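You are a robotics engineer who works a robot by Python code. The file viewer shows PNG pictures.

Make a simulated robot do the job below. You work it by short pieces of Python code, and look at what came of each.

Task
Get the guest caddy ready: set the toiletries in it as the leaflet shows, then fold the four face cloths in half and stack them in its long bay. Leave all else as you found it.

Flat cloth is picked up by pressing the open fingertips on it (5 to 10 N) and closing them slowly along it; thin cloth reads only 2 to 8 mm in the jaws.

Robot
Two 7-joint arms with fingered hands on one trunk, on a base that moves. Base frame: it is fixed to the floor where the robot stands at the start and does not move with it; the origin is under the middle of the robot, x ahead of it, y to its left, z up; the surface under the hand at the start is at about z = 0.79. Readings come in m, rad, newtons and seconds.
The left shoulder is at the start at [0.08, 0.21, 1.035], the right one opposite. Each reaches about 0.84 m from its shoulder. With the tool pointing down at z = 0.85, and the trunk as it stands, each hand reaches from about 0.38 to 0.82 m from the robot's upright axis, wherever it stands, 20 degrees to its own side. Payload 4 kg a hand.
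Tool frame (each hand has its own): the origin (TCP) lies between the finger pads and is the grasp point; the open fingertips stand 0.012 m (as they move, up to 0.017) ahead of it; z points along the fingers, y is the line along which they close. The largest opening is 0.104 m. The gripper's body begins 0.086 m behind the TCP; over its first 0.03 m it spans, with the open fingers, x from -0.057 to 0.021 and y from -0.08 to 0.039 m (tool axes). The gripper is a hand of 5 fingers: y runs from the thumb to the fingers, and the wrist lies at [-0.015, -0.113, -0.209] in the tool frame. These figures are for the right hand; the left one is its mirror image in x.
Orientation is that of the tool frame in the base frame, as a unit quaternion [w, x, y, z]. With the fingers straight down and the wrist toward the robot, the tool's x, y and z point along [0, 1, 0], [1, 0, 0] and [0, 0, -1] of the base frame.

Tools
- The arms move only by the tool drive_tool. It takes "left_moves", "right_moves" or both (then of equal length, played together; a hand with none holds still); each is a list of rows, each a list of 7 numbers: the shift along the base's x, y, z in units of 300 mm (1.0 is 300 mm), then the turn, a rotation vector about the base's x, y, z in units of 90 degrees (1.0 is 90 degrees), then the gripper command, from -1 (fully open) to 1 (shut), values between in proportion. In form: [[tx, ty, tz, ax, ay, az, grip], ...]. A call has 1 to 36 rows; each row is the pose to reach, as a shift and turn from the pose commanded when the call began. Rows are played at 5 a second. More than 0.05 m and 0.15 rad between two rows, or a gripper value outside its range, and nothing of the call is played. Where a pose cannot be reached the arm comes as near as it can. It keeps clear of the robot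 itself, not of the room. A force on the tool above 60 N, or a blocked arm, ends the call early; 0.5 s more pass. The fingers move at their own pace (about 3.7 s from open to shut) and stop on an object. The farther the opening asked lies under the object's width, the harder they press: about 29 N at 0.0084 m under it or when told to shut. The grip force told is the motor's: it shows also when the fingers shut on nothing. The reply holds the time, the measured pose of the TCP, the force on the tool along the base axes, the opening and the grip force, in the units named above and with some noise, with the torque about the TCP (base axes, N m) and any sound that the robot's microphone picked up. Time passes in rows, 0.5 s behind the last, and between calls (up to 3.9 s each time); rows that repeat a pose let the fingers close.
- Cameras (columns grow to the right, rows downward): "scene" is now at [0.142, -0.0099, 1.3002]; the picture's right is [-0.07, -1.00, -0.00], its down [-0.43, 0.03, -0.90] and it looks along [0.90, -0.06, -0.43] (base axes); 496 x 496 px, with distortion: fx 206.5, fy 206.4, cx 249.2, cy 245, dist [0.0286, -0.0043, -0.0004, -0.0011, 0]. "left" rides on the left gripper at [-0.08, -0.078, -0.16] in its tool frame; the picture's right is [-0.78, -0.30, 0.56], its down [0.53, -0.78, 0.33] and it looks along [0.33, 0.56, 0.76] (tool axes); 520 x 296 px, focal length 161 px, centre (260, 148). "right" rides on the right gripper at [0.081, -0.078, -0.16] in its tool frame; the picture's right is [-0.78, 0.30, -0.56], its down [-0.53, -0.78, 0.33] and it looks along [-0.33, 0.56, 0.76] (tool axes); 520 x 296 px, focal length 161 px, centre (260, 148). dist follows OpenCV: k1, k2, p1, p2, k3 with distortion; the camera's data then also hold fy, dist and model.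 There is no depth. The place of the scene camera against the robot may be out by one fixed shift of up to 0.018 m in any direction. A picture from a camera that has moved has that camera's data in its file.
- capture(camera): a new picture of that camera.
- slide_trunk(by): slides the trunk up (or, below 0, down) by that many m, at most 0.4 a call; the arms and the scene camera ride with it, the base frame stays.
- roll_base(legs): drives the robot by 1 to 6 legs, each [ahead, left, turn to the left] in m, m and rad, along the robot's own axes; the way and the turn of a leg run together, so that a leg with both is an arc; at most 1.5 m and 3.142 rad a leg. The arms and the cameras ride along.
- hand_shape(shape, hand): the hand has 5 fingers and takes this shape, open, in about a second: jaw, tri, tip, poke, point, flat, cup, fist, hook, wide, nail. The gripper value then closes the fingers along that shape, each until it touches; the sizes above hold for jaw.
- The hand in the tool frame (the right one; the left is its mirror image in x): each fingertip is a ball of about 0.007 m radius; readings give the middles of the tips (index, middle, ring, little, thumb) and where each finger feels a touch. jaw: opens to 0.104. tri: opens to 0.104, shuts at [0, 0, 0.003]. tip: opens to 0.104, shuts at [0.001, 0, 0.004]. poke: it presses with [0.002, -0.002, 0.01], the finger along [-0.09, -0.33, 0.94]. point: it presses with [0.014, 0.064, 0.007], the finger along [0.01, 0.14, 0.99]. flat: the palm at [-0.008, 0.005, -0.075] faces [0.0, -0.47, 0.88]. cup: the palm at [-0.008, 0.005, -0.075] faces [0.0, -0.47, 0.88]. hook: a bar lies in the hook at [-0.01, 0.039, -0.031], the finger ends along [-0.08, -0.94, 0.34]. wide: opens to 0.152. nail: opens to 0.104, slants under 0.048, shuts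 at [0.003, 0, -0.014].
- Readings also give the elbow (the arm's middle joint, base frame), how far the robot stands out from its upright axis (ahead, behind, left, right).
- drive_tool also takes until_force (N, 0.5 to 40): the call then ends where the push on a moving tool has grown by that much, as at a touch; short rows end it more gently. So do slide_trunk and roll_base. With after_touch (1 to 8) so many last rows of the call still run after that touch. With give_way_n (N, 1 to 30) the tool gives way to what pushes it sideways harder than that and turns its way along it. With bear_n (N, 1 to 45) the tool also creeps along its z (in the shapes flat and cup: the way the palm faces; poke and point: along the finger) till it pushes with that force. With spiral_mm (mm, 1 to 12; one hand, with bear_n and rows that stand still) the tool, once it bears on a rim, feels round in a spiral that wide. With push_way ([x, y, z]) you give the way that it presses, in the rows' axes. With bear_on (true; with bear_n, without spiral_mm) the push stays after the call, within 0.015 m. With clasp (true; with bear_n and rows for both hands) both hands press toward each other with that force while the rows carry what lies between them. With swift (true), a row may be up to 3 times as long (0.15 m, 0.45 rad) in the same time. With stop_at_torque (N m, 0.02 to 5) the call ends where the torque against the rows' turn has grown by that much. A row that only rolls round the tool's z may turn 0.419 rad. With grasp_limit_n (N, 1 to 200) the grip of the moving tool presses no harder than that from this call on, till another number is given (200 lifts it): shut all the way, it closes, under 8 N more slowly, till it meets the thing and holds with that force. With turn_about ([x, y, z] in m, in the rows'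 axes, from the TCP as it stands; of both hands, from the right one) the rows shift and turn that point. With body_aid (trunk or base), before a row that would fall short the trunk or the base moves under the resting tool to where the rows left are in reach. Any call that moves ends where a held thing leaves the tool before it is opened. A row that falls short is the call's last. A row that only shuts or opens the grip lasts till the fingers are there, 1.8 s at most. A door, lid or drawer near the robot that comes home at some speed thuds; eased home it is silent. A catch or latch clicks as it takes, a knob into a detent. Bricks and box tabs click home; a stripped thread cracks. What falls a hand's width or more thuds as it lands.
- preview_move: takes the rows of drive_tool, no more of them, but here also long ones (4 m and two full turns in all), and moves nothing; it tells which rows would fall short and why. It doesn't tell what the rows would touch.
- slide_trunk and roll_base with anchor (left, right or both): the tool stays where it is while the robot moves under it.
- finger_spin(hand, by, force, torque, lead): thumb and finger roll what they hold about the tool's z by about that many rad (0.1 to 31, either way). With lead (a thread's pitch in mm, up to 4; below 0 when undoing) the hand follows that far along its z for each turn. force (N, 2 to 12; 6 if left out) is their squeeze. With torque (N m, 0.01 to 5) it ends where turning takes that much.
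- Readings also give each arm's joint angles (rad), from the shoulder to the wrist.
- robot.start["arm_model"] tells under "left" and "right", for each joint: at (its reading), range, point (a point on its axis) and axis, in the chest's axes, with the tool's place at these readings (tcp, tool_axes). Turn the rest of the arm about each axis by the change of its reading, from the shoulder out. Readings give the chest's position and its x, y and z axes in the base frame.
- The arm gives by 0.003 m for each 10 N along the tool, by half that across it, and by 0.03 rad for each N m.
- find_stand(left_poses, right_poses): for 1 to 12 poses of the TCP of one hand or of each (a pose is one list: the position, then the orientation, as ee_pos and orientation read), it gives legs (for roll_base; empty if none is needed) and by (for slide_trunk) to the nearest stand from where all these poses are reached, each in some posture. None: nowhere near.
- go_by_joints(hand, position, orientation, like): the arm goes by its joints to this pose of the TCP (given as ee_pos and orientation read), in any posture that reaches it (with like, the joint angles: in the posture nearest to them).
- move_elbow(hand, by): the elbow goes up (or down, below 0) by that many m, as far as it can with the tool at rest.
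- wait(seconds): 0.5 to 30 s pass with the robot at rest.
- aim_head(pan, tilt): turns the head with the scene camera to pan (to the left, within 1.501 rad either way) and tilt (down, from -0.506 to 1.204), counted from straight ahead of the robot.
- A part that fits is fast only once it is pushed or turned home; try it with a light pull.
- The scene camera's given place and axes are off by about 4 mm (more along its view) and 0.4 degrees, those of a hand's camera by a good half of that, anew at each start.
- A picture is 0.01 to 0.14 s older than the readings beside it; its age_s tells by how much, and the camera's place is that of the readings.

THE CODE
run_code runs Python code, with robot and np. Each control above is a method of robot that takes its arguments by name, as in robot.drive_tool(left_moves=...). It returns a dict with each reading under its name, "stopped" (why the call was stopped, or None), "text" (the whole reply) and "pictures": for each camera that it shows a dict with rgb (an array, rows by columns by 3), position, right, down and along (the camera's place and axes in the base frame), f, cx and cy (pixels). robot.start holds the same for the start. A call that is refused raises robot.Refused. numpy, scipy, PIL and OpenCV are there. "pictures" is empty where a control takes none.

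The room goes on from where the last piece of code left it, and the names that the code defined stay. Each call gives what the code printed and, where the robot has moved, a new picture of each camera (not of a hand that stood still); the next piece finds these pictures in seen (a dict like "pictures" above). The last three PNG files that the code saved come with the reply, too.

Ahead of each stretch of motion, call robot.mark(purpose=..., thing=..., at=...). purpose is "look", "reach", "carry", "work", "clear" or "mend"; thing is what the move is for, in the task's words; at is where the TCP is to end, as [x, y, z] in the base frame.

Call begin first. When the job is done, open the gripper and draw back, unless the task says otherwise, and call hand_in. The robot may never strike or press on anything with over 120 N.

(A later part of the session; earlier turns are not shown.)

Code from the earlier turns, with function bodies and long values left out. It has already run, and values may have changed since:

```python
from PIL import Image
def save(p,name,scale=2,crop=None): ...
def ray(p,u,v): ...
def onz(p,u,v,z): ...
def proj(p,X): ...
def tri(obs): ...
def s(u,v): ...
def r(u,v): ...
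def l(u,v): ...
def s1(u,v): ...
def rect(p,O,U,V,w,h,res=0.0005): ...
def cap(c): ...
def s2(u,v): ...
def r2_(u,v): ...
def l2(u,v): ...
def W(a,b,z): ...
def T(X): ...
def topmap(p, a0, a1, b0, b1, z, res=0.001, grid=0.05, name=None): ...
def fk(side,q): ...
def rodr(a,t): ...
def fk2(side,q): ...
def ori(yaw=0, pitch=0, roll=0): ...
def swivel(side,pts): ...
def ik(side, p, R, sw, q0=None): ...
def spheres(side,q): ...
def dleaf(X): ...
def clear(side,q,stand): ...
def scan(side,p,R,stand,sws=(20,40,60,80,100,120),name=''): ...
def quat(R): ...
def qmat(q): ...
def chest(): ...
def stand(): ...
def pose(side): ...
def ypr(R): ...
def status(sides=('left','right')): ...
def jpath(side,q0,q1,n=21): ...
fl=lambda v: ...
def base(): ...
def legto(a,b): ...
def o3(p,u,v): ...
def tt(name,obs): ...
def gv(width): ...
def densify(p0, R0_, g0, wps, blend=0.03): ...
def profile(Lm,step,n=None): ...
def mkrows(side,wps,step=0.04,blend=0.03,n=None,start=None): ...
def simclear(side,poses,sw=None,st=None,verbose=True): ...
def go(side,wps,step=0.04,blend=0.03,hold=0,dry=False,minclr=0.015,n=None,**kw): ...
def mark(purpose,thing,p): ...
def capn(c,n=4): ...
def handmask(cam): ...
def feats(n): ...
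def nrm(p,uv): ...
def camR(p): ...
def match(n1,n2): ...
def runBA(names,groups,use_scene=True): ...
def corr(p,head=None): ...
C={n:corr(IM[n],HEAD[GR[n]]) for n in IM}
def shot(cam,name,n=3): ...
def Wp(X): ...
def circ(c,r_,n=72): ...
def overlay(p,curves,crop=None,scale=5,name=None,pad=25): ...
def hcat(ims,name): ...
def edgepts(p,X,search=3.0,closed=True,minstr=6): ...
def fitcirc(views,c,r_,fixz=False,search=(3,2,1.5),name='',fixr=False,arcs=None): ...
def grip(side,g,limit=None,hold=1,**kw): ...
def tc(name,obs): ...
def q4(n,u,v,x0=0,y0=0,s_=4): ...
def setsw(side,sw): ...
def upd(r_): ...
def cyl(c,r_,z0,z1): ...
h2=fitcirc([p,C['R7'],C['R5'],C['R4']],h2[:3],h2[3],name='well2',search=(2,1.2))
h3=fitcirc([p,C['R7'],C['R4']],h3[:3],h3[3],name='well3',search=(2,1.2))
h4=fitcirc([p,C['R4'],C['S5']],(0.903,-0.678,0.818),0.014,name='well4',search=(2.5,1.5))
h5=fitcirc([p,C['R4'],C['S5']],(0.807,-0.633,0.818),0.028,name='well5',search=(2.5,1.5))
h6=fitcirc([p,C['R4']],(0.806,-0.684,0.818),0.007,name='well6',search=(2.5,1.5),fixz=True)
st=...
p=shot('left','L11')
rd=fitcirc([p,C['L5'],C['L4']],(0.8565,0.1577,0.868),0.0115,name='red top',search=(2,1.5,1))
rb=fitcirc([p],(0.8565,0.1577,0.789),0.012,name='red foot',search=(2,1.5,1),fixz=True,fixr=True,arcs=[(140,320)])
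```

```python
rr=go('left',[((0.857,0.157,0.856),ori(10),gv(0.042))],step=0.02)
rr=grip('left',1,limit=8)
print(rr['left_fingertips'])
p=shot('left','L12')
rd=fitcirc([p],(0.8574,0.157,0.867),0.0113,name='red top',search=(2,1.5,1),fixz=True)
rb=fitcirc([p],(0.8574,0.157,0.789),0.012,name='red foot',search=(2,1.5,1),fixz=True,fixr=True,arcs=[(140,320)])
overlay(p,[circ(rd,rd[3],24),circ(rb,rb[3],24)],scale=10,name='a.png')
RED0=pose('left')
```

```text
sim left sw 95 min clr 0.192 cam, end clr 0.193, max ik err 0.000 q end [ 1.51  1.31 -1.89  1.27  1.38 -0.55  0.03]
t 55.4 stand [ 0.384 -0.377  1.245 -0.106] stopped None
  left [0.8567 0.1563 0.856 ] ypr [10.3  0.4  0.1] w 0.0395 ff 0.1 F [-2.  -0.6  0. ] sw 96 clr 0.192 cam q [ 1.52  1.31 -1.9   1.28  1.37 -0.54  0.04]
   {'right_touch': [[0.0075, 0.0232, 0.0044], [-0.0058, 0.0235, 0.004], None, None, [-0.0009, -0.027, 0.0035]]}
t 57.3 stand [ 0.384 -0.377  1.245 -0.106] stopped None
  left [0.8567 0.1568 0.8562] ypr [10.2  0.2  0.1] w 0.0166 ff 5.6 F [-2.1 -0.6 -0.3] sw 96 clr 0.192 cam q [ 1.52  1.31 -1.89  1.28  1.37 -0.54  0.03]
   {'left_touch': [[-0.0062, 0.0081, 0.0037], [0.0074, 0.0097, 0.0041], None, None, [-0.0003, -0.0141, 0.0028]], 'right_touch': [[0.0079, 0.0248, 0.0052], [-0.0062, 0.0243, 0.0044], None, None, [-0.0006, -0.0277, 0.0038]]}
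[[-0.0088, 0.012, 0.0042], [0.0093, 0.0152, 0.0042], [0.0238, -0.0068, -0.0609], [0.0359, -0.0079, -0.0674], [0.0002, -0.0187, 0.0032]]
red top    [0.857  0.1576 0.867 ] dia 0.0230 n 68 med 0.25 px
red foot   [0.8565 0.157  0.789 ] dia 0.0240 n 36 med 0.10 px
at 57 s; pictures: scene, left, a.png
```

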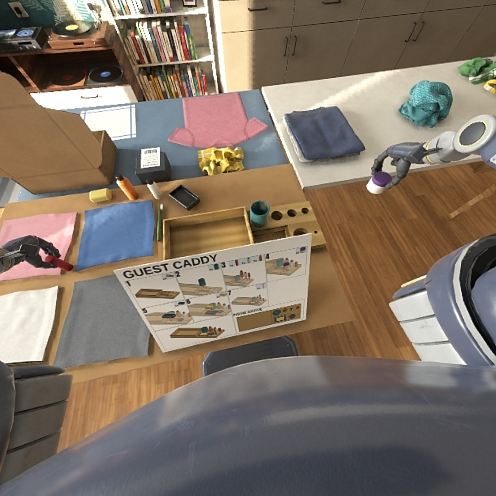

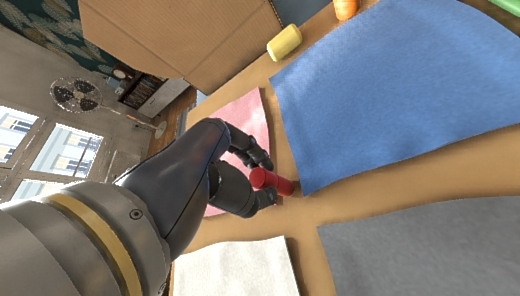

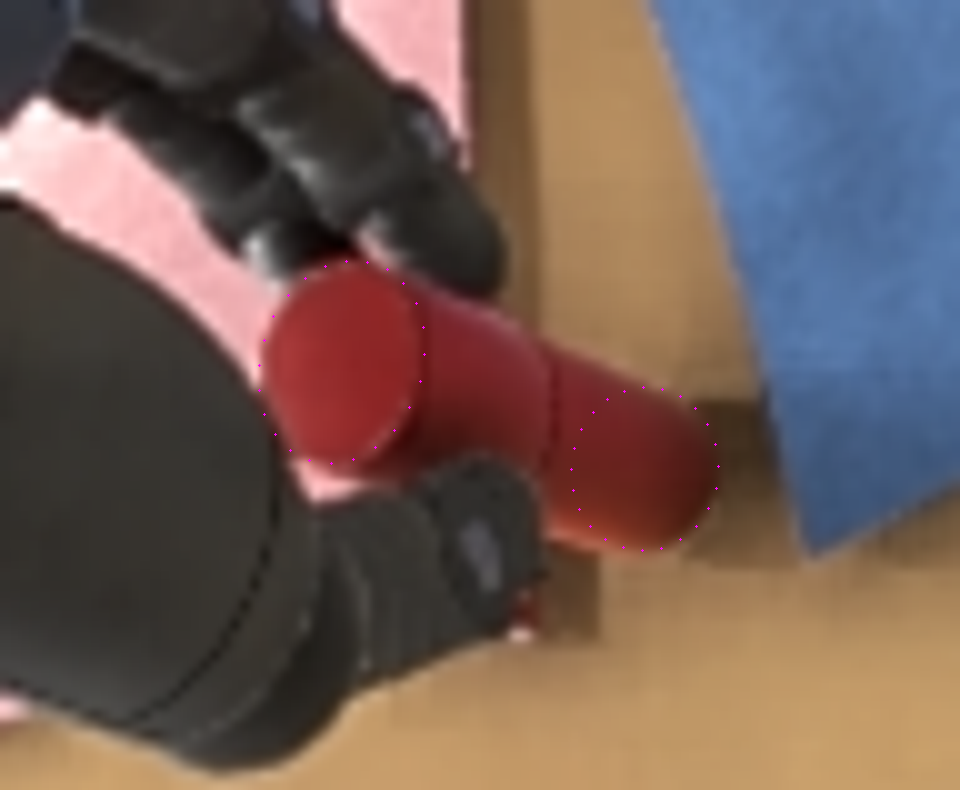

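```python
mark('carry','red bottle',(0.9028,-0.680,0.865))
rr=go('left',[((0.857,0.157,0.95),ori(10),None),((0.89,0.0,0.995),ori(-10),None)],step=0.035)
rr=upd(robot.roll_base(legs=[[0,0,float(np.radians(-12))]],anchor='right'));status()
setsw('left',115)
go('left',[((0.93,-0.45,1.0),ori(-40),None),((0.9028,-0.676,0.985),ori(-50),None),((0.9028,-0.680,0.893),ori(-50),None)],step=0.04,dry=True)
```

```text
sim left sw 96 min clr 0.135 cam, end clr 0.135, max ik err 0.000 q end [ 1.38  1.57 -1.72  1.65  1.47 -0.79  0.14]
t 59.7 stand [ 0.384 -0.377  1.249 -0.106] stopped None
  left [ 0.8899 -0.0004  0.9952] ypr [-9.7  0.1  0.1] w 0.0148 ff 5.2 F [-1.7 -0.6 -3.3] sw 96 clr 0.135 cam q [ 1.39  1.57 -1.73  1.66  1.47 -0.77  0.14]
   {'left_touch': [[-0.0062, 0.0082, 0.0036], [0.0069, 0.0103, 0.0034], None, None, [0.0012, -0.014, 0.0036]], 'right_touch': [[0.0081, 0.0249, 0.0053], [-0.0068, 0.0235, 0.0052], None, None, [0.0015, -0.0271, 0.0043]]}
t 62.0 stand [  0.385  -0.377   1.249 -11.787] stopped None
  left [ 0.9558 -0.1107  0.9953] ypr [-21.5  -0.1   0.1] w 0.0148 ff 5.4 F [-1.3 -0.6 -3.3] sw 96 clr 0.161 cam q [ 1.39  1.57 -1.73  1.66  1.47 -0.77  0.14]
  right [ 0.8721 -0.8764  0.9701] ypr [ 5.1 -0.1  0.2] w 0.0426 ff 11.9 F [ 0.2 -2.4 -3. ] sw 99 clr 0.237 cam q [ 1.14  1.54 -1.79  1.26  1.78 -0.73 -0.26]
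   {'left_touch': [[-0.0058, 0.0086, 0.0035], [0.0064, 0.01, 0.0029], None, None, [0.0017, -0.0136, 0.0024]], 'right_touch': [[0.0082, 0.0253, 0.0052], [-0.0072, 0.0238, 0.0046], None, None, [0.001, -0.0268, 0.0042]]}
t 63.1 stand [  0.385  -0.377   1.249 -11.774] stopped None
  left [ 0.9561 -0.1105  0.9952] ypr [-21.4  -0.1   0.1] w 0.0148 ff 6.0 F [-0.8 -0.9 -1.6] sw 113 clr 0.161 cam q [ 1.33  1.78 -1.94  1.66  1.68 -0.55  0.14]
   {'left_touch': [[-0.0066, 0.0085, 0.0044], [0.0075, 0.0101, 0.0048], None, None, [0.0005, -0.0138, 0.0029]], 'right_touch': [[0.0084, 0.0253, 0.0048], [-0.0072, 0.0245, 0.0058], None, None, [0.0015, -0.0271, 0.0033]]}
  sim left sw 113 min clr 0.093 wrist, end clr 0.093, max ik err 0.000 q end [-0.31  1.46 -2.05  0.77  1.44 -0.59  0.65]
  preview: 19 rows every row is in reach
left fingertips at the last pose, as now bent (base frame): [[0.668, -0.923, 0.888], [0.686, -0.918, 0.889], [0.693, -0.895, 0.958], [0.703, -0.888, 0.963], [0.664, -0.891, 0.89]]
  NOT MOVED
at 63 s; pictures: scene, right, left
```

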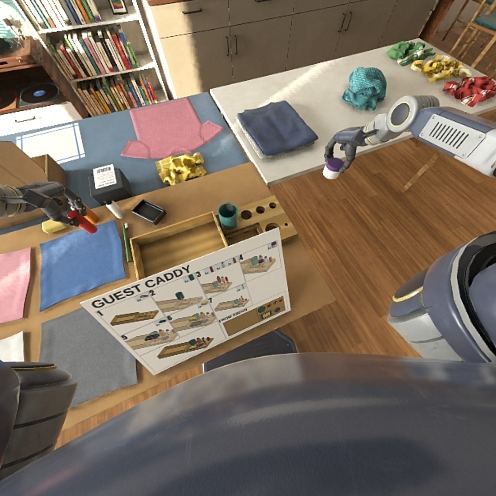

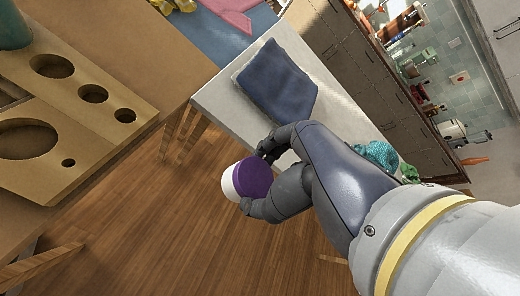

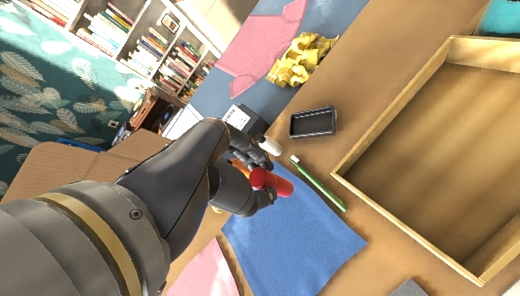

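```python
rr=go('left',[((0.93,-0.45,1.0),ori(-40),None),((0.9028,-0.676,0.985),ori(-50),None),((0.9028,-0.680,0.893),ori(-50),None)],step=0.04)
def facing(p,c,half=85):
    o=T(p['position']);a=np.degrees(np.arctan2(o[1]-c[1],o[0]-c[0]))%360;return (a-half,a+half)
def footcheck(side,drop,r_,hole,tag,cams=('left','right')):
    ps=[shot(c,c[0].upper()+tag) for c in cams];tp,tR=pose(side);c=tp+tR@np.array([0,0,drop]);ims=[];out=[]
    for p in ps:
        f_=fitcirc([p],c,r_,fixz=True,fixr=True,search=(2.5,1.5,1),arcs=[facing(p,c)],name=p['cam']+' foot')
        g_=fitcirc([p],hole[:3],hole[3],fixz=True,fixr=True,search=(1.5,1),arcs=[facing(p,c,95)],name=p['cam']+' well')
        print('    offset mm',np.round((g_[:2]-f_[:2])*1000,1));out.append(g_[:2]-f_[:2])
        ims.append(overlay(p,[circ(f_,r_,24),circ(g_,g_[3],24)],scale=10,pad=18))
    hcat(ims,'a.png');return out
o=footcheck('left',0.0672,0.012,h4,'13')
```

```text
sim left sw 113 min clr 0.093 wrist, end clr 0.093, max ik err 0.000 q end [-0.31  1.46 -2.05  0.77  1.44 -0.59  0.65]
t 67.9 stand [  0.385  -0.379   1.252 -11.774] stopped None
  left [ 0.9026 -0.68    0.893 ] ypr [-50.1   0.2  -0. ] w 0.0135 ff 8.4 F [ 0.7 -1.4 -1.4] sw 99 clr 0.091 elbow q [-0.26  1.37 -1.83  0.8   1.21 -0.68  0.64]
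   {'left_touch': [[-0.0065, 0.0081, 0.0048], [0.0077, 0.0097, 0.0038], None, None, [0.0007, -0.0131, 0.0035]], 'right_touch': [[0.0091, 0.0234, 0.0036], [-0.0072, 0.0227, 0.0047], None, None, [0.0011, -0.0278, 0.0039]]}
left foot  [ 0.9038 -0.6788  0.8258] dia 0.0240 n 34 med 0.09 px
left well  [ 0.9018 -0.6806  0.8164] dia 0.0282 n 36 med 0.10 px
    offset mm [-2.  -1.8]
right foot [ 0.9051 -0.6797  0.8258] dia 0.0240 n 33 med 0.11 px
right well [ 0.9024 -0.6803  0.8164] dia 0.0282 n 38 med 0.08 px
    offset mm [-2.7 -0.6]
at 68 s; pictures: scene, left, a.png
```

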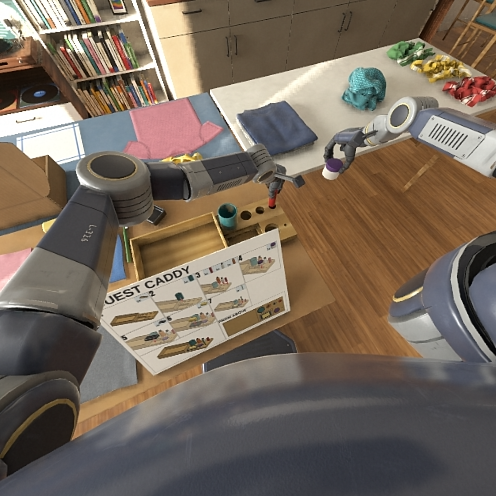

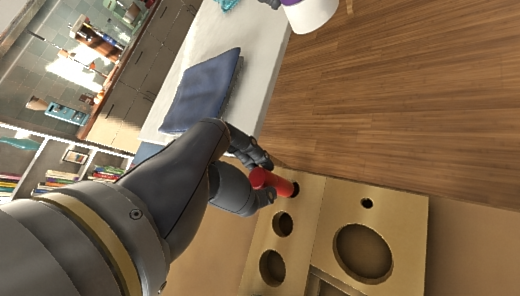

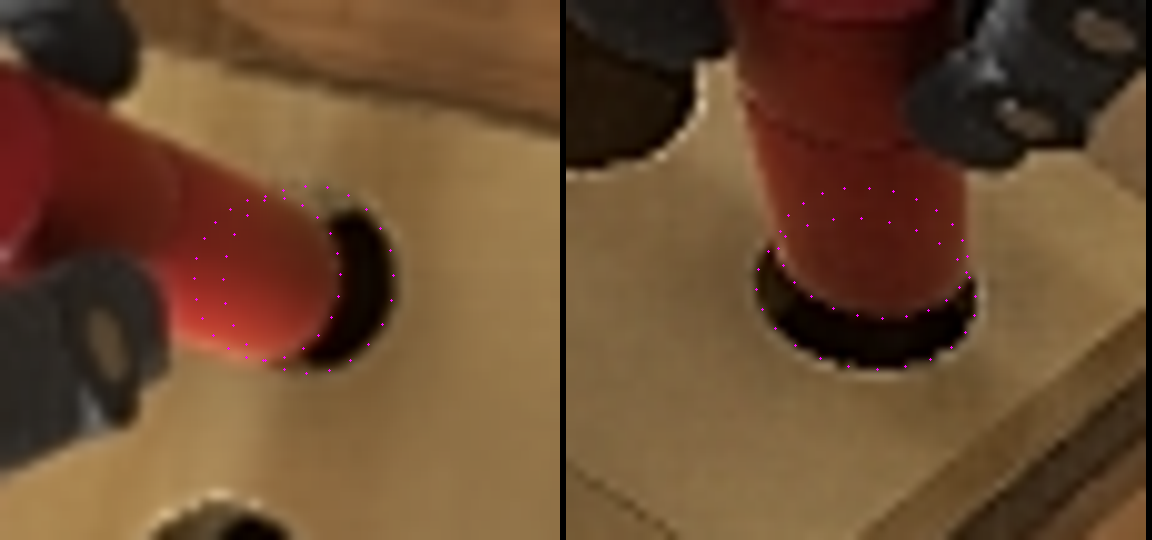

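```python
def seat(side,off,zend,step=0.005,f=5):
    tp,tR=pose(side);tg=tp+np.r_[off,0]
    rr=go(side,[(tg+[0,0,-0.003],tR,None),((tg[0],tg[1],zend),tR,None)],step=step,blend=0.0,until_force=f)
    return rr
rr=seat('left',np.array([-0.0024,-0.0015]),0.860)
```

```text
sim left sw 99 min clr 0.069 elbow, end clr 0.069, max ik err 0.000 q end [-0.3   1.3  -1.84  0.71  1.21 -0.62  0.62]
t 70.3 stand [  0.385  -0.38    1.248 -11.774] stopped stopped in row 9 (left hand): the force on the tool changed by as much as was asked; the commanded pose now lies on the row's line, as far along as the tool got
  left [ 0.8994 -0.6822  0.8645] ypr [-50.1   0.2  -0. ] w 0.0135 ff 7.7 F [-1.3 -0.3  0.9] sw 101 clr 0.077 elbow q [-0.29  1.34 -1.86  0.74  1.22 -0.62  0.65]
   {'left_touch': [[-0.0055, 0.0086, 0.0034], [0.0085, 0.0103, 0.0042], None, None, [0.0015, -0.0128, 0.0033]], 'right_touch': [[0.0096, 0.0242, 0.0041], [-0.0066, 0.0228, 0.0049], None, None, [0.0004, -0.0269, 0.0043]]}
at 70 s; pictures: scene, left
```

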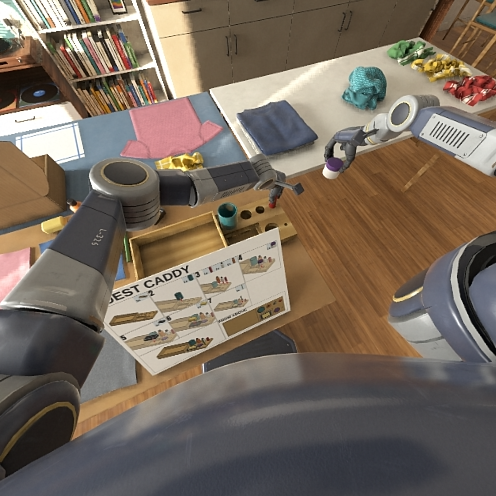

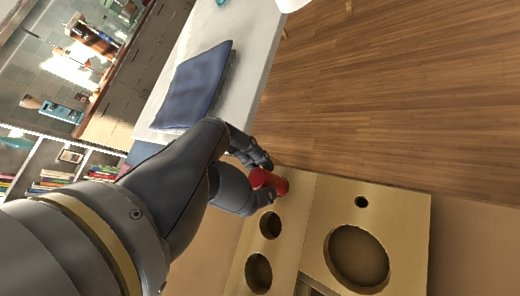

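```python
tp,tR=pose('left')
mark('clear','red bottle',(tp[0],tp[1],0.93))
grip('left',gv(0.038),hold=0)
mark('reach','white bottle',(1.108,-0.135,0.856))
rr=go('left',[((tp[0],tp[1],0.955),tR,gv(0.042)),((1.0,-0.42,0.975),ori(-30),gv(0.055)),((1.106,-0.14,0.96),ori(0),gv(0.06)),((1.108,-0.135,0.915),ori(0),gv(0.06))],step=0.04)
p=shot('left','L14')
wt=fitcirc([p,C['R8'],C['L5']],(1.108,-0.135,0.882),0.009,name='white cap',search=(2,1.5,1))
wb=fitcirc([p],(1.108,-0.135,0.789),0.015,name='white foot',search=(2,1.5,1),fixz=True,arcs=[facing(p,wt)])
ot=fitcirc([p,C['L5'],C['L4']],(1.1267,-0.04,0.900),0.009,name='or cap',search=(2,1.5,1))
ob=fitcirc([p],(1.1267,-0.04,0.789),0.019,name='or foot',search=(2,1.5,1),fixz=True,arcs=[facing(p,ot)])
hcat([overlay(p,[circ(wt,wt[3],24),circ(wb,wb[3],24),circ((wb[0],wb[1],0.86),wb[3],24)],scale=9),overlay(C['R8'],[circ(wt,wt[3],24),circ(wb,wb[3],24),circ((wb[0],wb[1],0.86),wb[3],24)],scale=9,pad=12)],'a.png')
overlay(C['L5'],[circ(ot,ot[3],24),circ((ot[0],ot[1],0.789),0.019,24),circ((ot[0],ot[1],0.875),0.019,24)],scale=12,name='b.png')
```

```text
t 71.8 stand [  0.385  -0.379   1.248 -11.774] stopped None
  left [ 0.8995 -0.682   0.8644] ypr [-50.1   0.2  -0. ] w 0.038 ff 0.0 F [-1.  -0.4  0.4] sw 101 clr 0.077 elbow q [-0.29  1.34 -1.86  0.75  1.22 -0.62  0.65]
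   {'right_touch': [[0.0082, 0.0235, 0.0041], [-0.0068, 0.023, 0.0046], None, None, [0.0021, -0.0276, 0.004]]}
  sim left sw 101 min clr 0.084 elbow, end clr 0.135, max ik err 0.000 q end [ 0.83  1.44 -1.85  0.98  1.27 -0.68  0.58]
t 76.4 stand [  0.386  -0.378   1.248 -11.774] stopped None
  left [ 1.1082 -0.1336  0.9158] ypr [-0.2 -0.2  0.1] w 0.0585 ff 0.0 F [-1.8 -1.3 -0.5] sw 106 clr 0.143 upper q [ 0.82  1.49 -1.93  0.99  1.33 -0.65  0.59]
   {'right_touch': [[0.0093, 0.0246, 0.0052], [-0.0067, 0.0238, 0.0053], None, None, [0.0016, -0.0272, 0.0036]]}
white cap  [ 1.1091 -0.1351  0.8828] dia 0.0191 n 206 med 0.19 px
white foot [ 1.11   -0.1332  0.789 ] dia 0.0327 n 34 med 0.03 px
or cap     [ 1.1271 -0.0395  0.9022] dia 0.0184 n 174 med 0.13 px
or foot    [ 1.1251 -0.0384  0.789 ] dia 0.0375 n 15 med 0.09 px
at 76 s; pictures: scene, left, a.png, b.png
```

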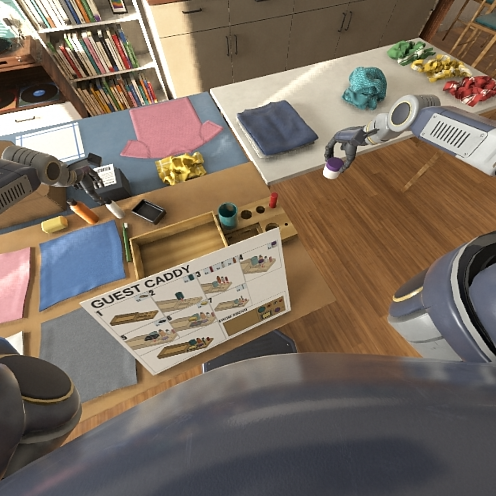

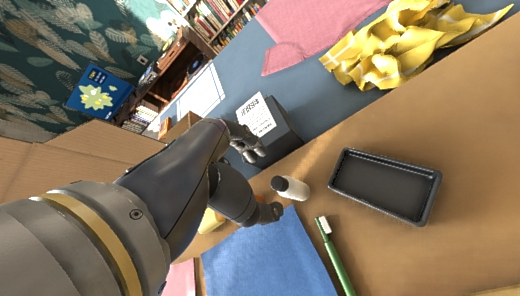

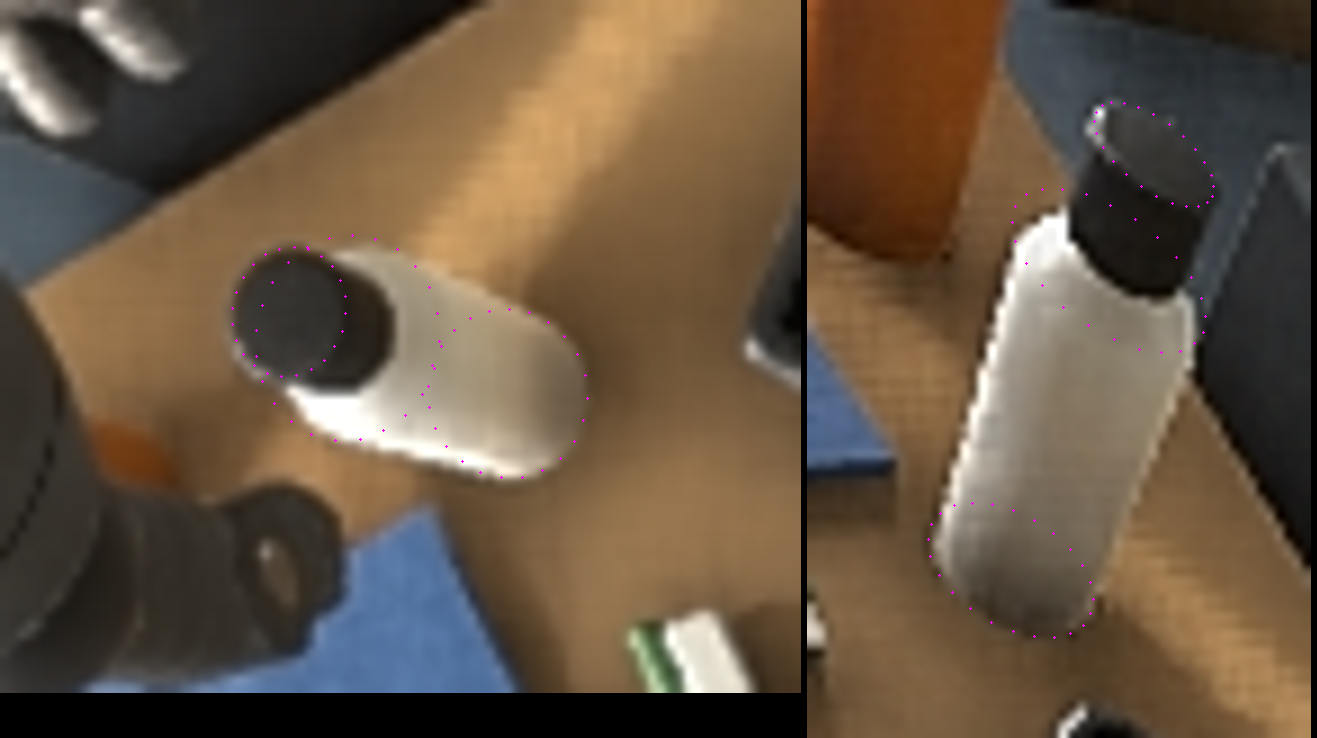

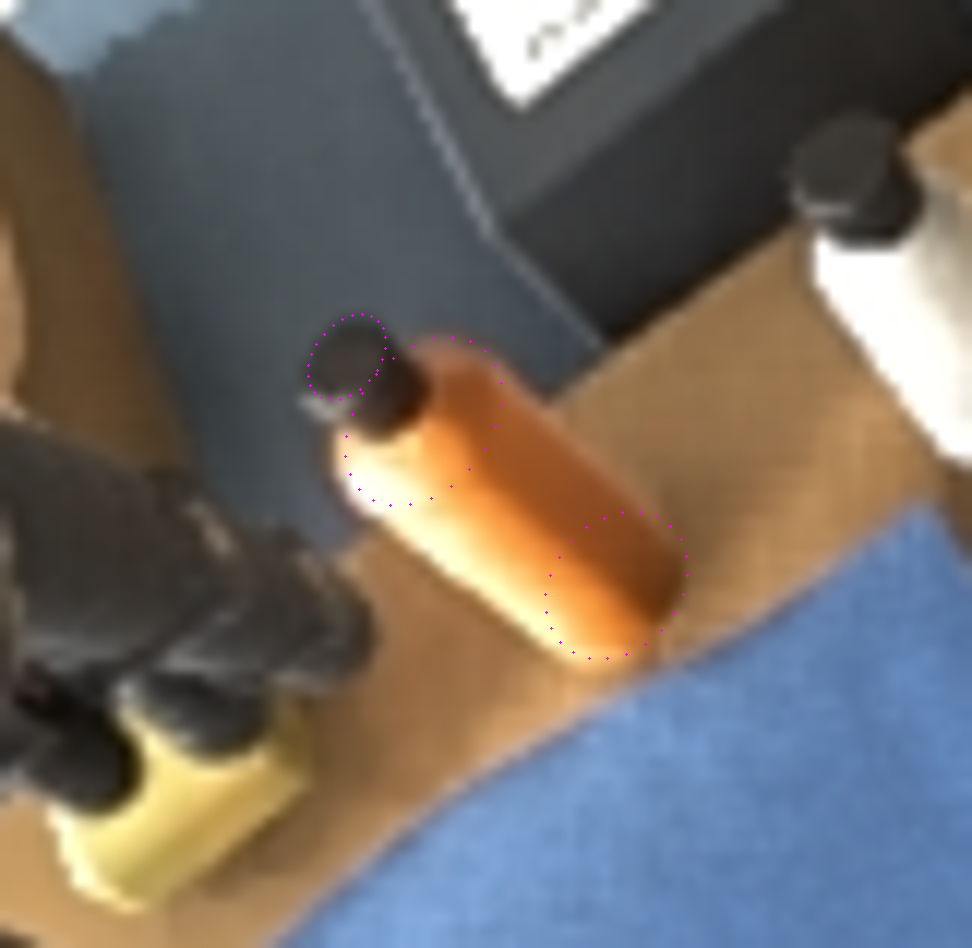

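```python
rr=go('left',[((1.1088,-0.1345,0.852),ori(0),gv(0.048))],step=0.02)
rr=grip('left',1,limit=9,hold=2)
p=shot('left','L15')
wt=fitcirc([p],(1.109,-0.135,0.8828),0.0095,name='white cap',search=(2,1.5,1),fixz=True)
wb=fitcirc([p],(1.109,-0.135,0.789),0.015,name='white foot',search=(2,1.5,1),fixz=True,fixr=True,arcs=[facing(p,wt)])
overlay(p,[circ(wt,wt[3],24),circ(wb,wb[3],24)],scale=9,name='a.png')
```

```text
sim left sw 106 min clr 0.117 upper, end clr 0.117, max ik err 0.000 q end [ 0.76  1.35 -1.97  0.86  1.28 -0.54  0.59]
t 78.5 stand [  0.386  -0.378   1.247 -11.774] stopped None
  left [ 1.109  -0.1356  0.8506] ypr [ 0.2 -0.2 -0. ] w 0.0486 ff 0.0 F [ 0.2 -0.3 -0.8] sw 106 clr 0.117 upper q [ 0.77  1.36 -1.97  0.87  1.28 -0.54  0.6 ]
   {'right_touch': [[0.0087, 0.0242, 0.0049], [-0.0064, 0.023, 0.0051], None, None, [0.0012, -0.0273, 0.0043]]}
t 81.0 stand [  0.386  -0.378   1.247 -11.774] stopped None
  left [ 1.109  -0.1356  0.8505] ypr [ 0.1 -0.2 -0. ] w 0.0226 ff 7.3 F [-0.  -0.3 -0.6] sw 106 clr 0.117 upper q [ 0.77  1.36 -1.97  0.87  1.28 -0.54  0.6 ]
   {'left_touch': [[-0.0054, 0.0111, 0.0054], [0.0067, 0.0131, 0.0044], None, None, [0.0005, -0.016, 0.003]], 'right_touch': [[0.0098, 0.0248, 0.0054], [-0.0061, 0.0238, 0.0052], None, None, [0.0018, -0.0263, 0.0038]]}
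white cap  [ 1.1089 -0.1357  0.8828] dia 0.0188 n 45 med 0.10 px
white foot [ 1.1089 -0.1347  0.789 ] dia 0.0300 n 34 med 0.19 px
at 81 s; pictures: scene, left, a.png
```

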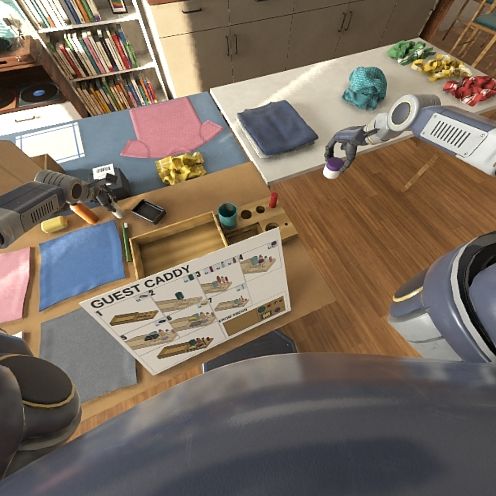

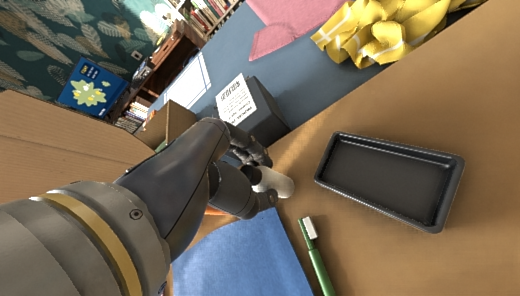

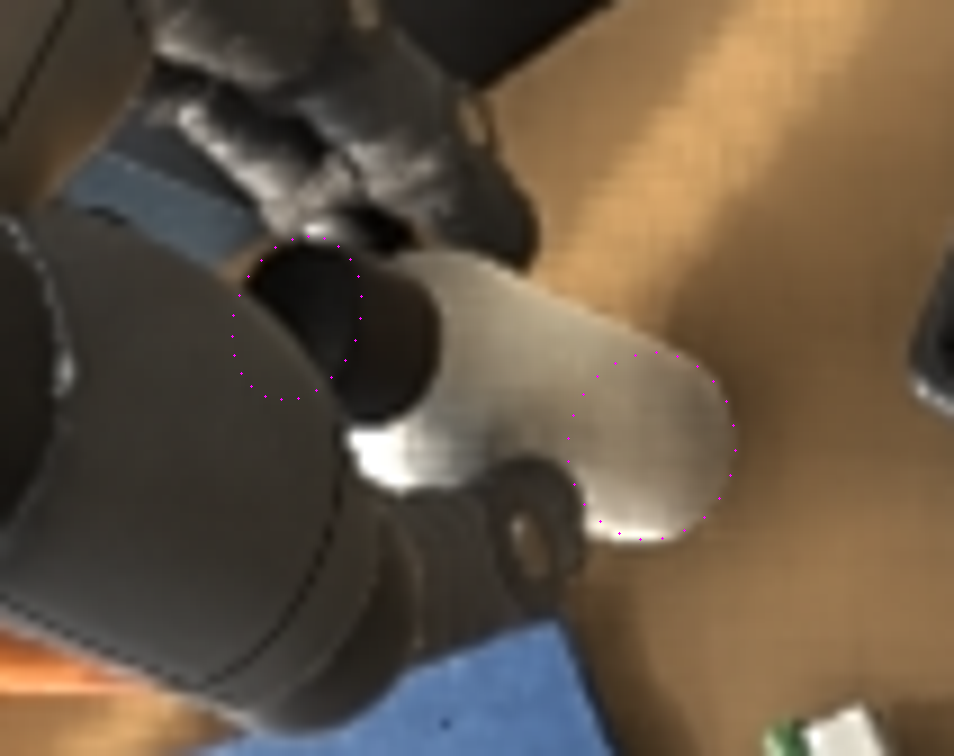

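```python
mark('carry','white bottle',(0.9025,-0.629,0.859))
rr=go('left',[((1.106,-0.138,0.96),ori(0),None),((0.98,-0.45,0.985),ori(-25),None),((0.902,-0.627,0.975),ori(-33),None),((0.902,-0.629,0.888),ori(-33),None)],step=0.04)
o=footcheck('left',0.0615,0.015,h3,'16')
```

```text
sim left sw 106 min clr 0.065 wrist, end clr 0.065, max ik err 0.000 q end [-0.17  1.43 -1.95  1.02  1.   -0.82  1.2 ]
t 86.1 stand [  0.385  -0.379   1.246 -11.774] stopped None
  left [ 0.9015 -0.6287  0.8886] ypr [-32.8   0.2  -0.3] w 0.0234 ff 9.3 F [-1.3 -0.4 -1.8] sw 104 clr 0.064 wrist q [-0.15  1.43 -1.92  1.05  0.97 -0.84  1.21]
   {'left_touch': [[-0.0063, 0.0114, 0.0036], [0.0071, 0.0135, 0.0039], None, None, [0.0008, -0.0162, 0.0028]], 'right_touch': [[0.0087, 0.0251, 0.0043], [-0.006, 0.0232, 0.0055], None, None, [0.0016, -0.0268, 0.0037]]}
left foot  [ 0.9014 -0.6282  0.8271] dia 0.0300 n 34 med 0.09 px
left well  [ 0.9021 -0.6282  0.8172] dia 0.0344 n 37 med 0.08 px
    offset mm [ 0.7 -0. ]
right foot [ 0.9026 -0.6283  0.8271] dia 0.0300 n 34 med 0.09 px
right well [ 0.9025 -0.6284  0.8172] dia 0.0344 n 38 med 0.08 px
    offset mm [-0.1 -0.1]
at 86 s; pictures: scene, left, a.png
```

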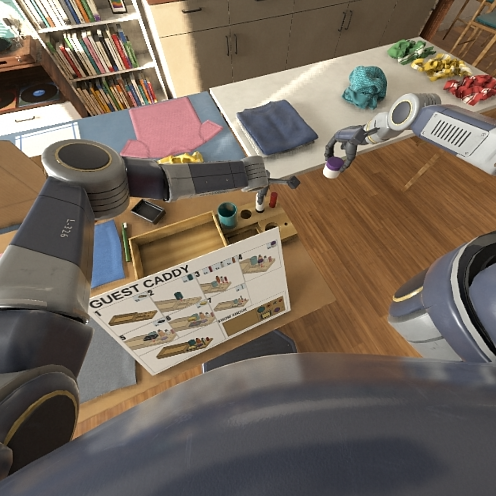

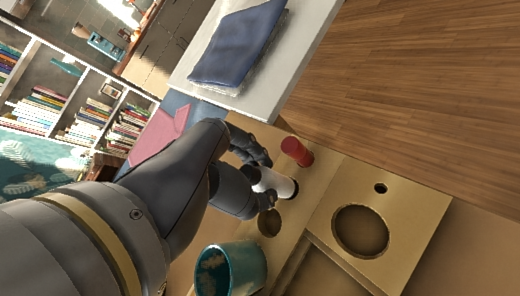

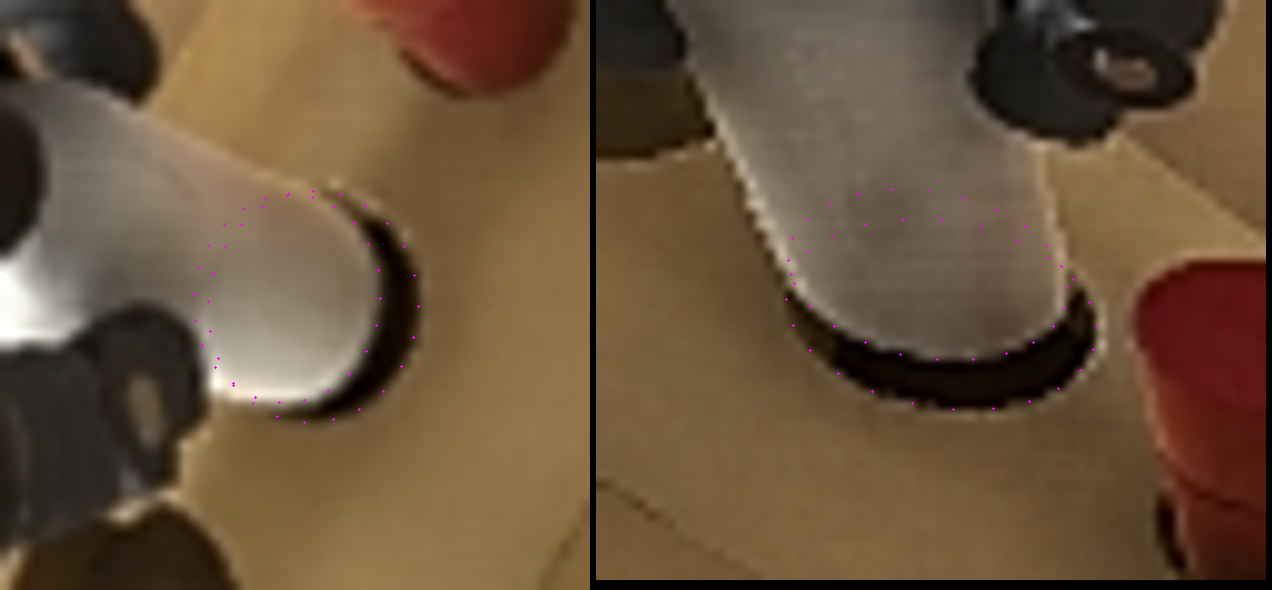

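```python
rr=seat('left',np.array([0.0003,0.0]),0.854)
```

```text
sim left sw 104 min clr 0.061 wrist, end clr 0.061, max ik err 0.000 q end [-0.18  1.35 -1.95  0.97  0.93 -0.78  1.22]
t 88.5 stand [  0.385  -0.379   1.25  -11.774] stopped stopped in row 9 (left hand): the force on the tool changed by as much as was asked; the commanded pose now lies on the row's line, as far along as the tool got
  left [ 0.9025 -0.6292  0.8582] ypr [-32.6   0.2  -0.3] w 0.0234 ff 8.4 F [-1.3 -0.7  0.3] sw 103 clr 0.060 wrist q [-0.18  1.36 -1.95  0.98  0.92 -0.78  1.23]
   {'left_touch': [[-0.0057, 0.0109, 0.0038], [0.0071, 0.013, 0.0044], None, None, [0.0005, -0.0155, 0.0034]], 'right_touch': [[0.0083, 0.0248, 0.0051], [-0.0058, 0.0225, 0.0052], None, None, [0.0011, -0.0272, 0.0044]]}
at 88 s; pictures: scene, left
```

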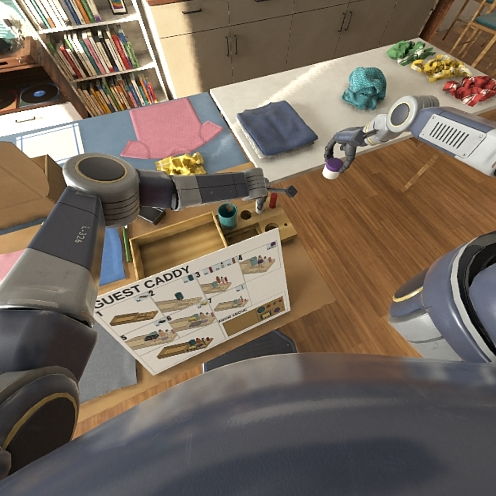

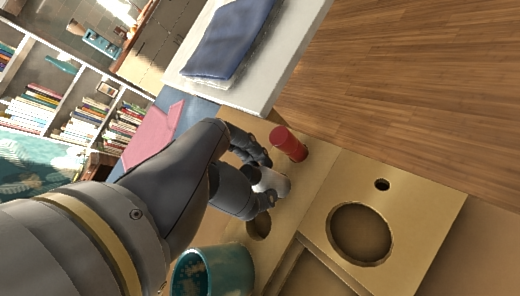

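```python
ims=[]
for k,cr,sc in (('S0',(215,165,315,255),7),('S2',(5,230,145,325),6),('R2',(190,0,280,95),7)):
    im=Image.fromarray(C[k]['rgb']).crop(cr);ims.append(im.resize((im.width*sc,im.height*sc),Image.BICUBIC))
hcat(ims,'a.png')
ims=[]
for k,cr,sc in (('L2',(245,0,345,90),7),('L11',(90,0,300,100),5)):
    im=Image.fromarray(C[k]['rgb']).crop(cr);ims.append(im.resize((im.width*sc,im.height*sc),Image.BICUBIC))
hcat(ims,'b.png')
```

```text
at 88 s; pictures: b.png
```

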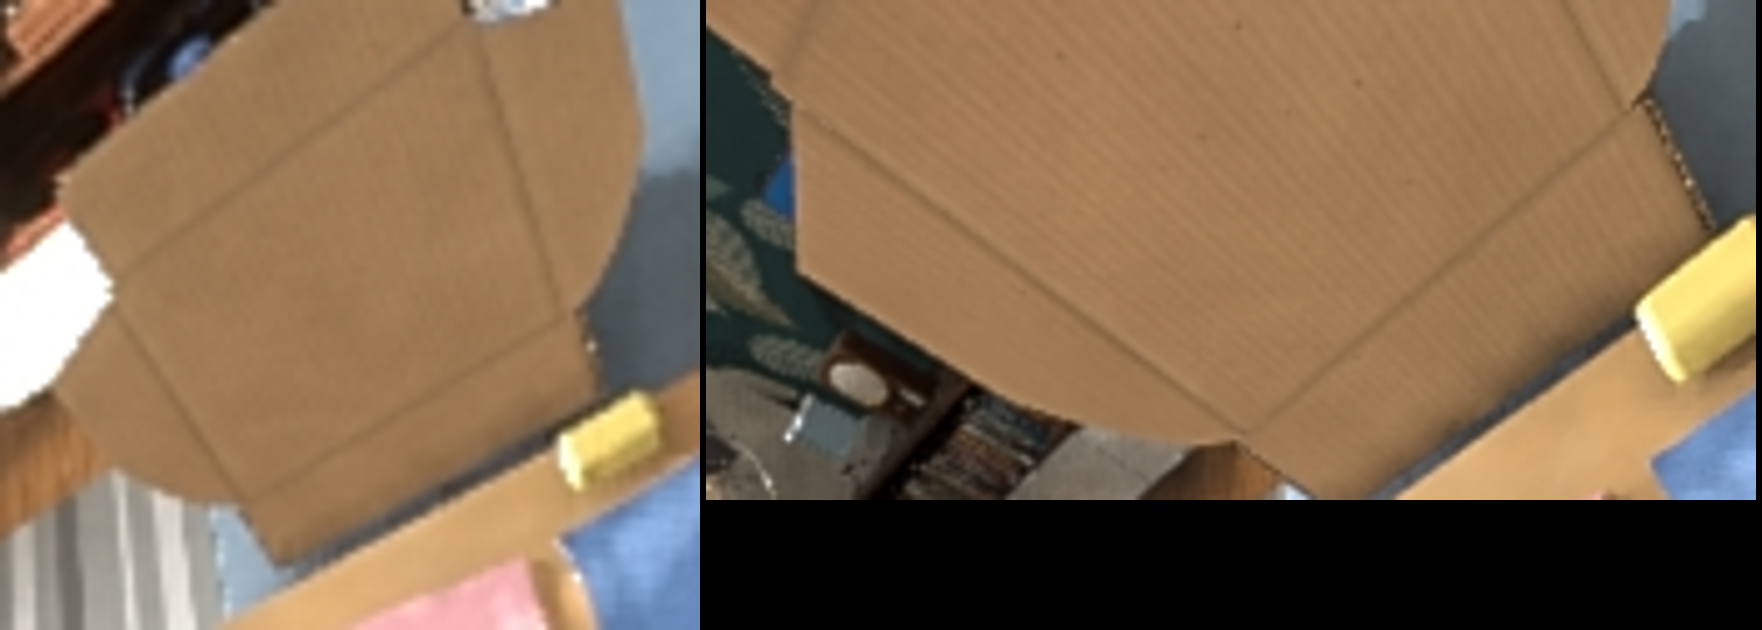

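```python
tc('hinge R',[q4('L2',572,314,245,0,7),q4('L11',1640-706,100,90,0,5)])
tc('hinge L',[q4('L2',245,505,245,0,7),q4('L11',1243-706,440,90,0,5)])
tc('top L',[q4('L2',115,290,245,0,7),q4('L11',790-706,97,90,0,5)])
tc('flap L',[q4('L2',50,388,245,0,7),q4('L11',798-706,272,90,0,5)])
tc('top R',[q4('L2',478,25,245,0,7),q4('S2',326,750,s_=3)])
tc('flap R top',[q4('S2',383,752,s_=3),q4('S0',299.5,199,s_=1)])
tc('flap R mid',[q4('L2',645,150,245,0,7),q4('S2',402,795,s_=3)])
tc('tuck L',[q4('L2',58,190,245,0,7),q4('S2',75,762,s_=3)])
im=Image.fromarray(C['S0']['rgb']).crop((215,165,315,255)).resize((700,630),Image.BICUBIC);im.save('a.png')
```

```text
hinge R        [1.2473 0.0786 0.847 ] [2.6 2.6]
hinge L        [1.2467 0.3734 0.8461] [0.1 0.1]
top L          [1.2437 0.3649 1.0755] [1.3 1.3]
flap L         [1.244  0.4481 1.0448] [1.7 1.7]
top R          [1.2375 0.086  1.0787] [0.7 0.7]
flap R top     [1.2249 0.0159 1.0559] [5.4 5.4]
flap R mid     [1.2451 0.0091 0.9421] [5.2 5.2]
tuck L         [1.2568 0.3624 1.1468] [3.4 3.4]
at 88 s; pictures: a.png
```

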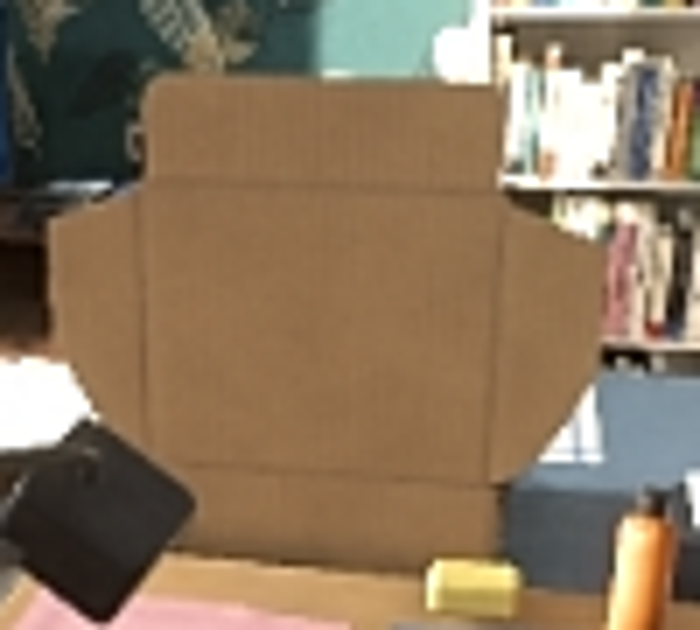

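```python
tp,tR=pose('left')
mark('clear','white bottle',(tp[0],tp[1],0.95))
grip('left',gv(0.043),hold=0)
mark('reach','orange bottle',(1.126,-0.039,0.87))
rr=go('left',[((tp[0],tp[1],0.965),tR,gv(0.045)),((1.0,-0.38,0.98),ori(-18),gv(0.06)),((1.124,-0.045,0.975),ori(8),gv(0.066)),((1.126,-0.039,0.932),ori(8),gv(0.066))],step=0.04)
p=shot('left','L17')
ot=fitcirc([p,C['L14'],C['L5']],(1.1267,-0.04,0.902),0.010,name='or cap',search=(2,1.5,1))
ob=fitcirc([p],(1.1267,-0.04,0.789),0.019,name='or foot',search=(2,1.5,1),fixz=True,arcs=[facing(p,ot)])
overlay(p,[circ(ot,ot[3],24),circ(ob,ob[3],24),circ((ob[0],ob[1],0.875),ob[3],24)],scale=9,name='a.png')
```

```text
t 90.0 stand [  0.385  -0.379   1.25  -11.774] stopped None
  left [ 0.9025 -0.6289  0.8582] ypr [-32.6   0.2  -0.3] w 0.0429 ff 0.0 F [-1.3 -0.7  0.1] sw 103 clr 0.060 wrist q [-0.18  1.36 -1.95  0.98  0.92 -0.78  1.23]
   {'right_touch': [[0.0084, 0.0252, 0.0052], [-0.0057, 0.0238, 0.0057], None, None, [0.0007, -0.0272, 0.0048]]}
  sim left sw 103 min clr 0.062 wrist, end clr 0.145, max ik err 0.000 q end [ 0.87  1.47 -1.87  0.79  1.47 -0.68  0.39]
t 95.2 stand [  0.386  -0.377   1.247 -11.774] stopped None
  left [ 1.1263 -0.0387  0.9321] ypr [ 7.5 -0.   0.5] w 0.0653 ff 0.2 F [ 0.2 -1.4  0.4] sw 103 clr 0.145 upper q [ 0.88  1.48 -1.86  0.8   1.46 -0.69  0.39]
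   {'right_touch': [[0.0094, 0.0248, 0.0052], [-0.0061, 0.0234, 0.0042], None, None, [0.0007, -0.0276, 0.004]]}
or cap     [ 1.1266 -0.0391  0.9025] dia 0.0193 n 181 med 0.23 px
or foot    [ 1.1273 -0.0372  0.789 ] dia 0.0402 n 34 med 0.10 px
at 95 s; pictures: scene, left, a.png
```

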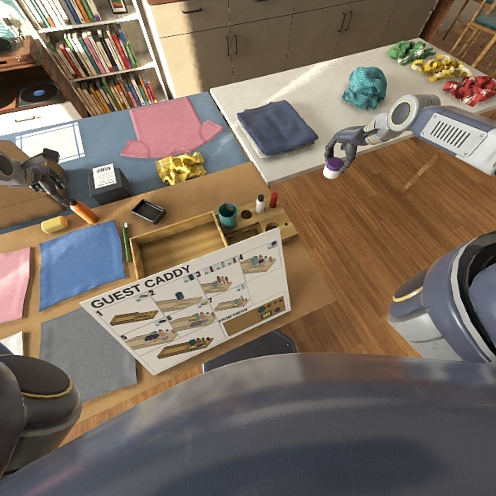

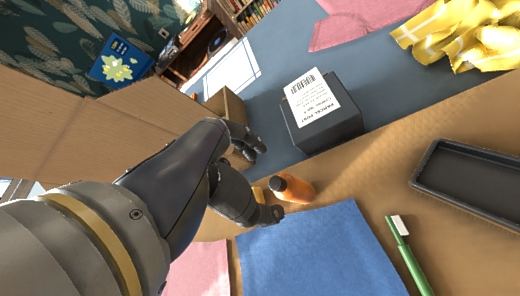

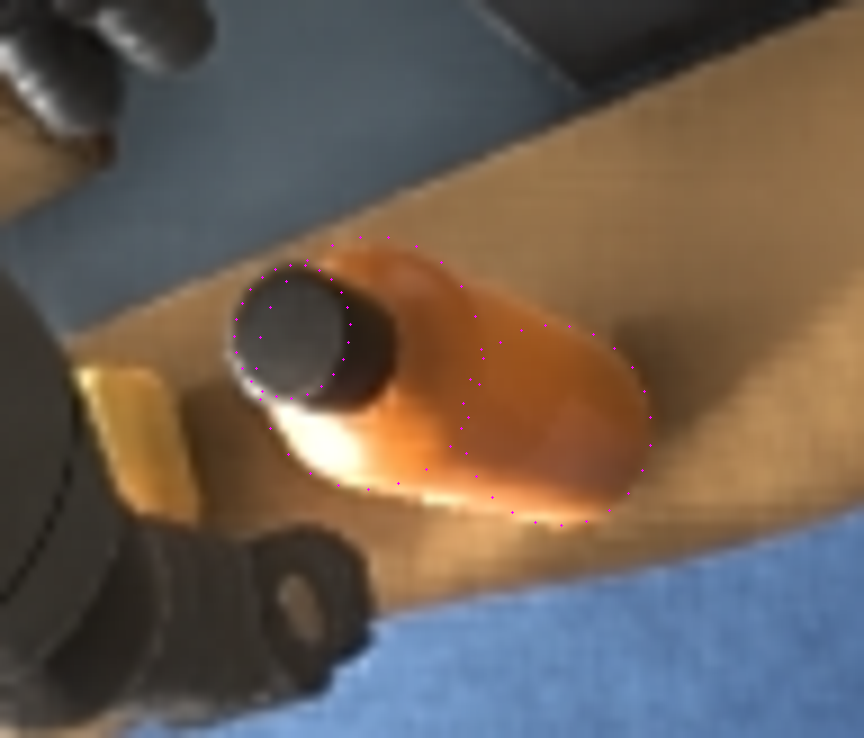

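```python
rr=go('left',[((1.1263,-0.0386,0.872),ori(8),gv(0.056))],step=0.02)
rr=grip('left',1,limit=10,hold=2)
z0=pose('left')[0][2]
if rr['left_width']>0.025 and rr['left_finger_force']>5:
    mark('carry','orange bottle',(0.9028,-0.5705,0.88))
    rr=go('left',[((1.122,-0.043,0.975),ori(8),None),((0.98,-0.40,1.005),ori(-20),None),((0.9025,-0.569,1.0),ori(-30),None),((0.9025,-0.5708,z0+0.038),ori(-30),None)],step=0.04)
    o=footcheck('left',z0-0.789,0.019,h2,'18')
```

```text
sim left sw 103 min clr 0.121 upper, end clr 0.121, max ik err 0.000 q end [ 0.82  1.36 -1.89  0.67  1.45 -0.59  0.36]
t 96.5 stand [  0.386  -0.377   1.251 -11.774] stopped None
  left [ 1.1257 -0.0387  0.8714] ypr [ 8.  -0.1 -0.2] w 0.0546 ff 0.0 F [-0.9 -0.6  0.2] sw 102 clr 0.123 upper q [ 0.83  1.35 -1.87  0.68  1.44 -0.58  0.35]
   {'right_touch': [[0.0081, 0.0251, 0.0046], [-0.0061, 0.0231, 0.0046], None, None, [0.0012, -0.0265, 0.0036]]}
t 98.8 stand [  0.386  -0.377   1.251 -11.774] stopped None
  left [ 1.1257 -0.0388  0.8718] ypr [ 8.   0.  -0.2] w 0.032 ff 10.3 F [ 0.2 -0.5  0. ] sw 102 clr 0.124 upper q [ 0.83  1.35 -1.87  0.68  1.44 -0.58  0.35]
   {'left_touch': [[-0.006, 0.017, 0.0039], [0.007, 0.0188, 0.0035], None, None, [-0.0005, -0.0201, 0.0033]], 'right_touch': [[0.009, 0.0254, 0.0046], [-0.0059, 0.0231, 0.0055], None, None, [0.0011, -0.027, 0.0036]]}
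  sim left sw 102 min clr 0.070 wrist, end clr 0.070, max ik err 0.000 q end [ 0.03  1.45 -1.91  1.27  0.9  -0.92  1.28]
t 104.2 stand [  0.386  -0.379   1.25  -11.774] stopped None
  left [ 0.9027 -0.5702  0.9095] ypr [-29.8   0.   -0.3] w 0.0317 ff 10.1 F [-1.  -1.2 -1.9] sw 105 clr 0.070 wrist q [ 0.04  1.5  -1.96  1.29  0.92 -0.89  1.32]
   {'left_touch': [[-0.0065, 0.0173, 0.0044], [0.0072, 0.0183, 0.0039], None, None, [-0.0001, -0.0199, 0.003]], 'right_touch': [[0.0097, 0.0249, 0.0045], [-0.0063, 0.0225, 0.0047], None, None, [0.0008, -0.0277, 0.0042]]}
left foot  [ 0.9027 -0.5701  0.8267] dia 0.0380 n 34 med 0.00 px
left well  [ 0.9023 -0.5704  0.817 ] dia 0.0424 n 36 med 0.09 px
    offset mm [-0.4 -0.2]
right foot [ 0.9047 -0.5709  0.8267] dia 0.0380 n 33 med 0.20 px
right well [ 0.9031 -0.5702  0.817 ] dia 0.0424 n 37 med 0.08 px
    offset mm [-1.6  0.7]
at 104 s; pictures: scene, left, a.png
```

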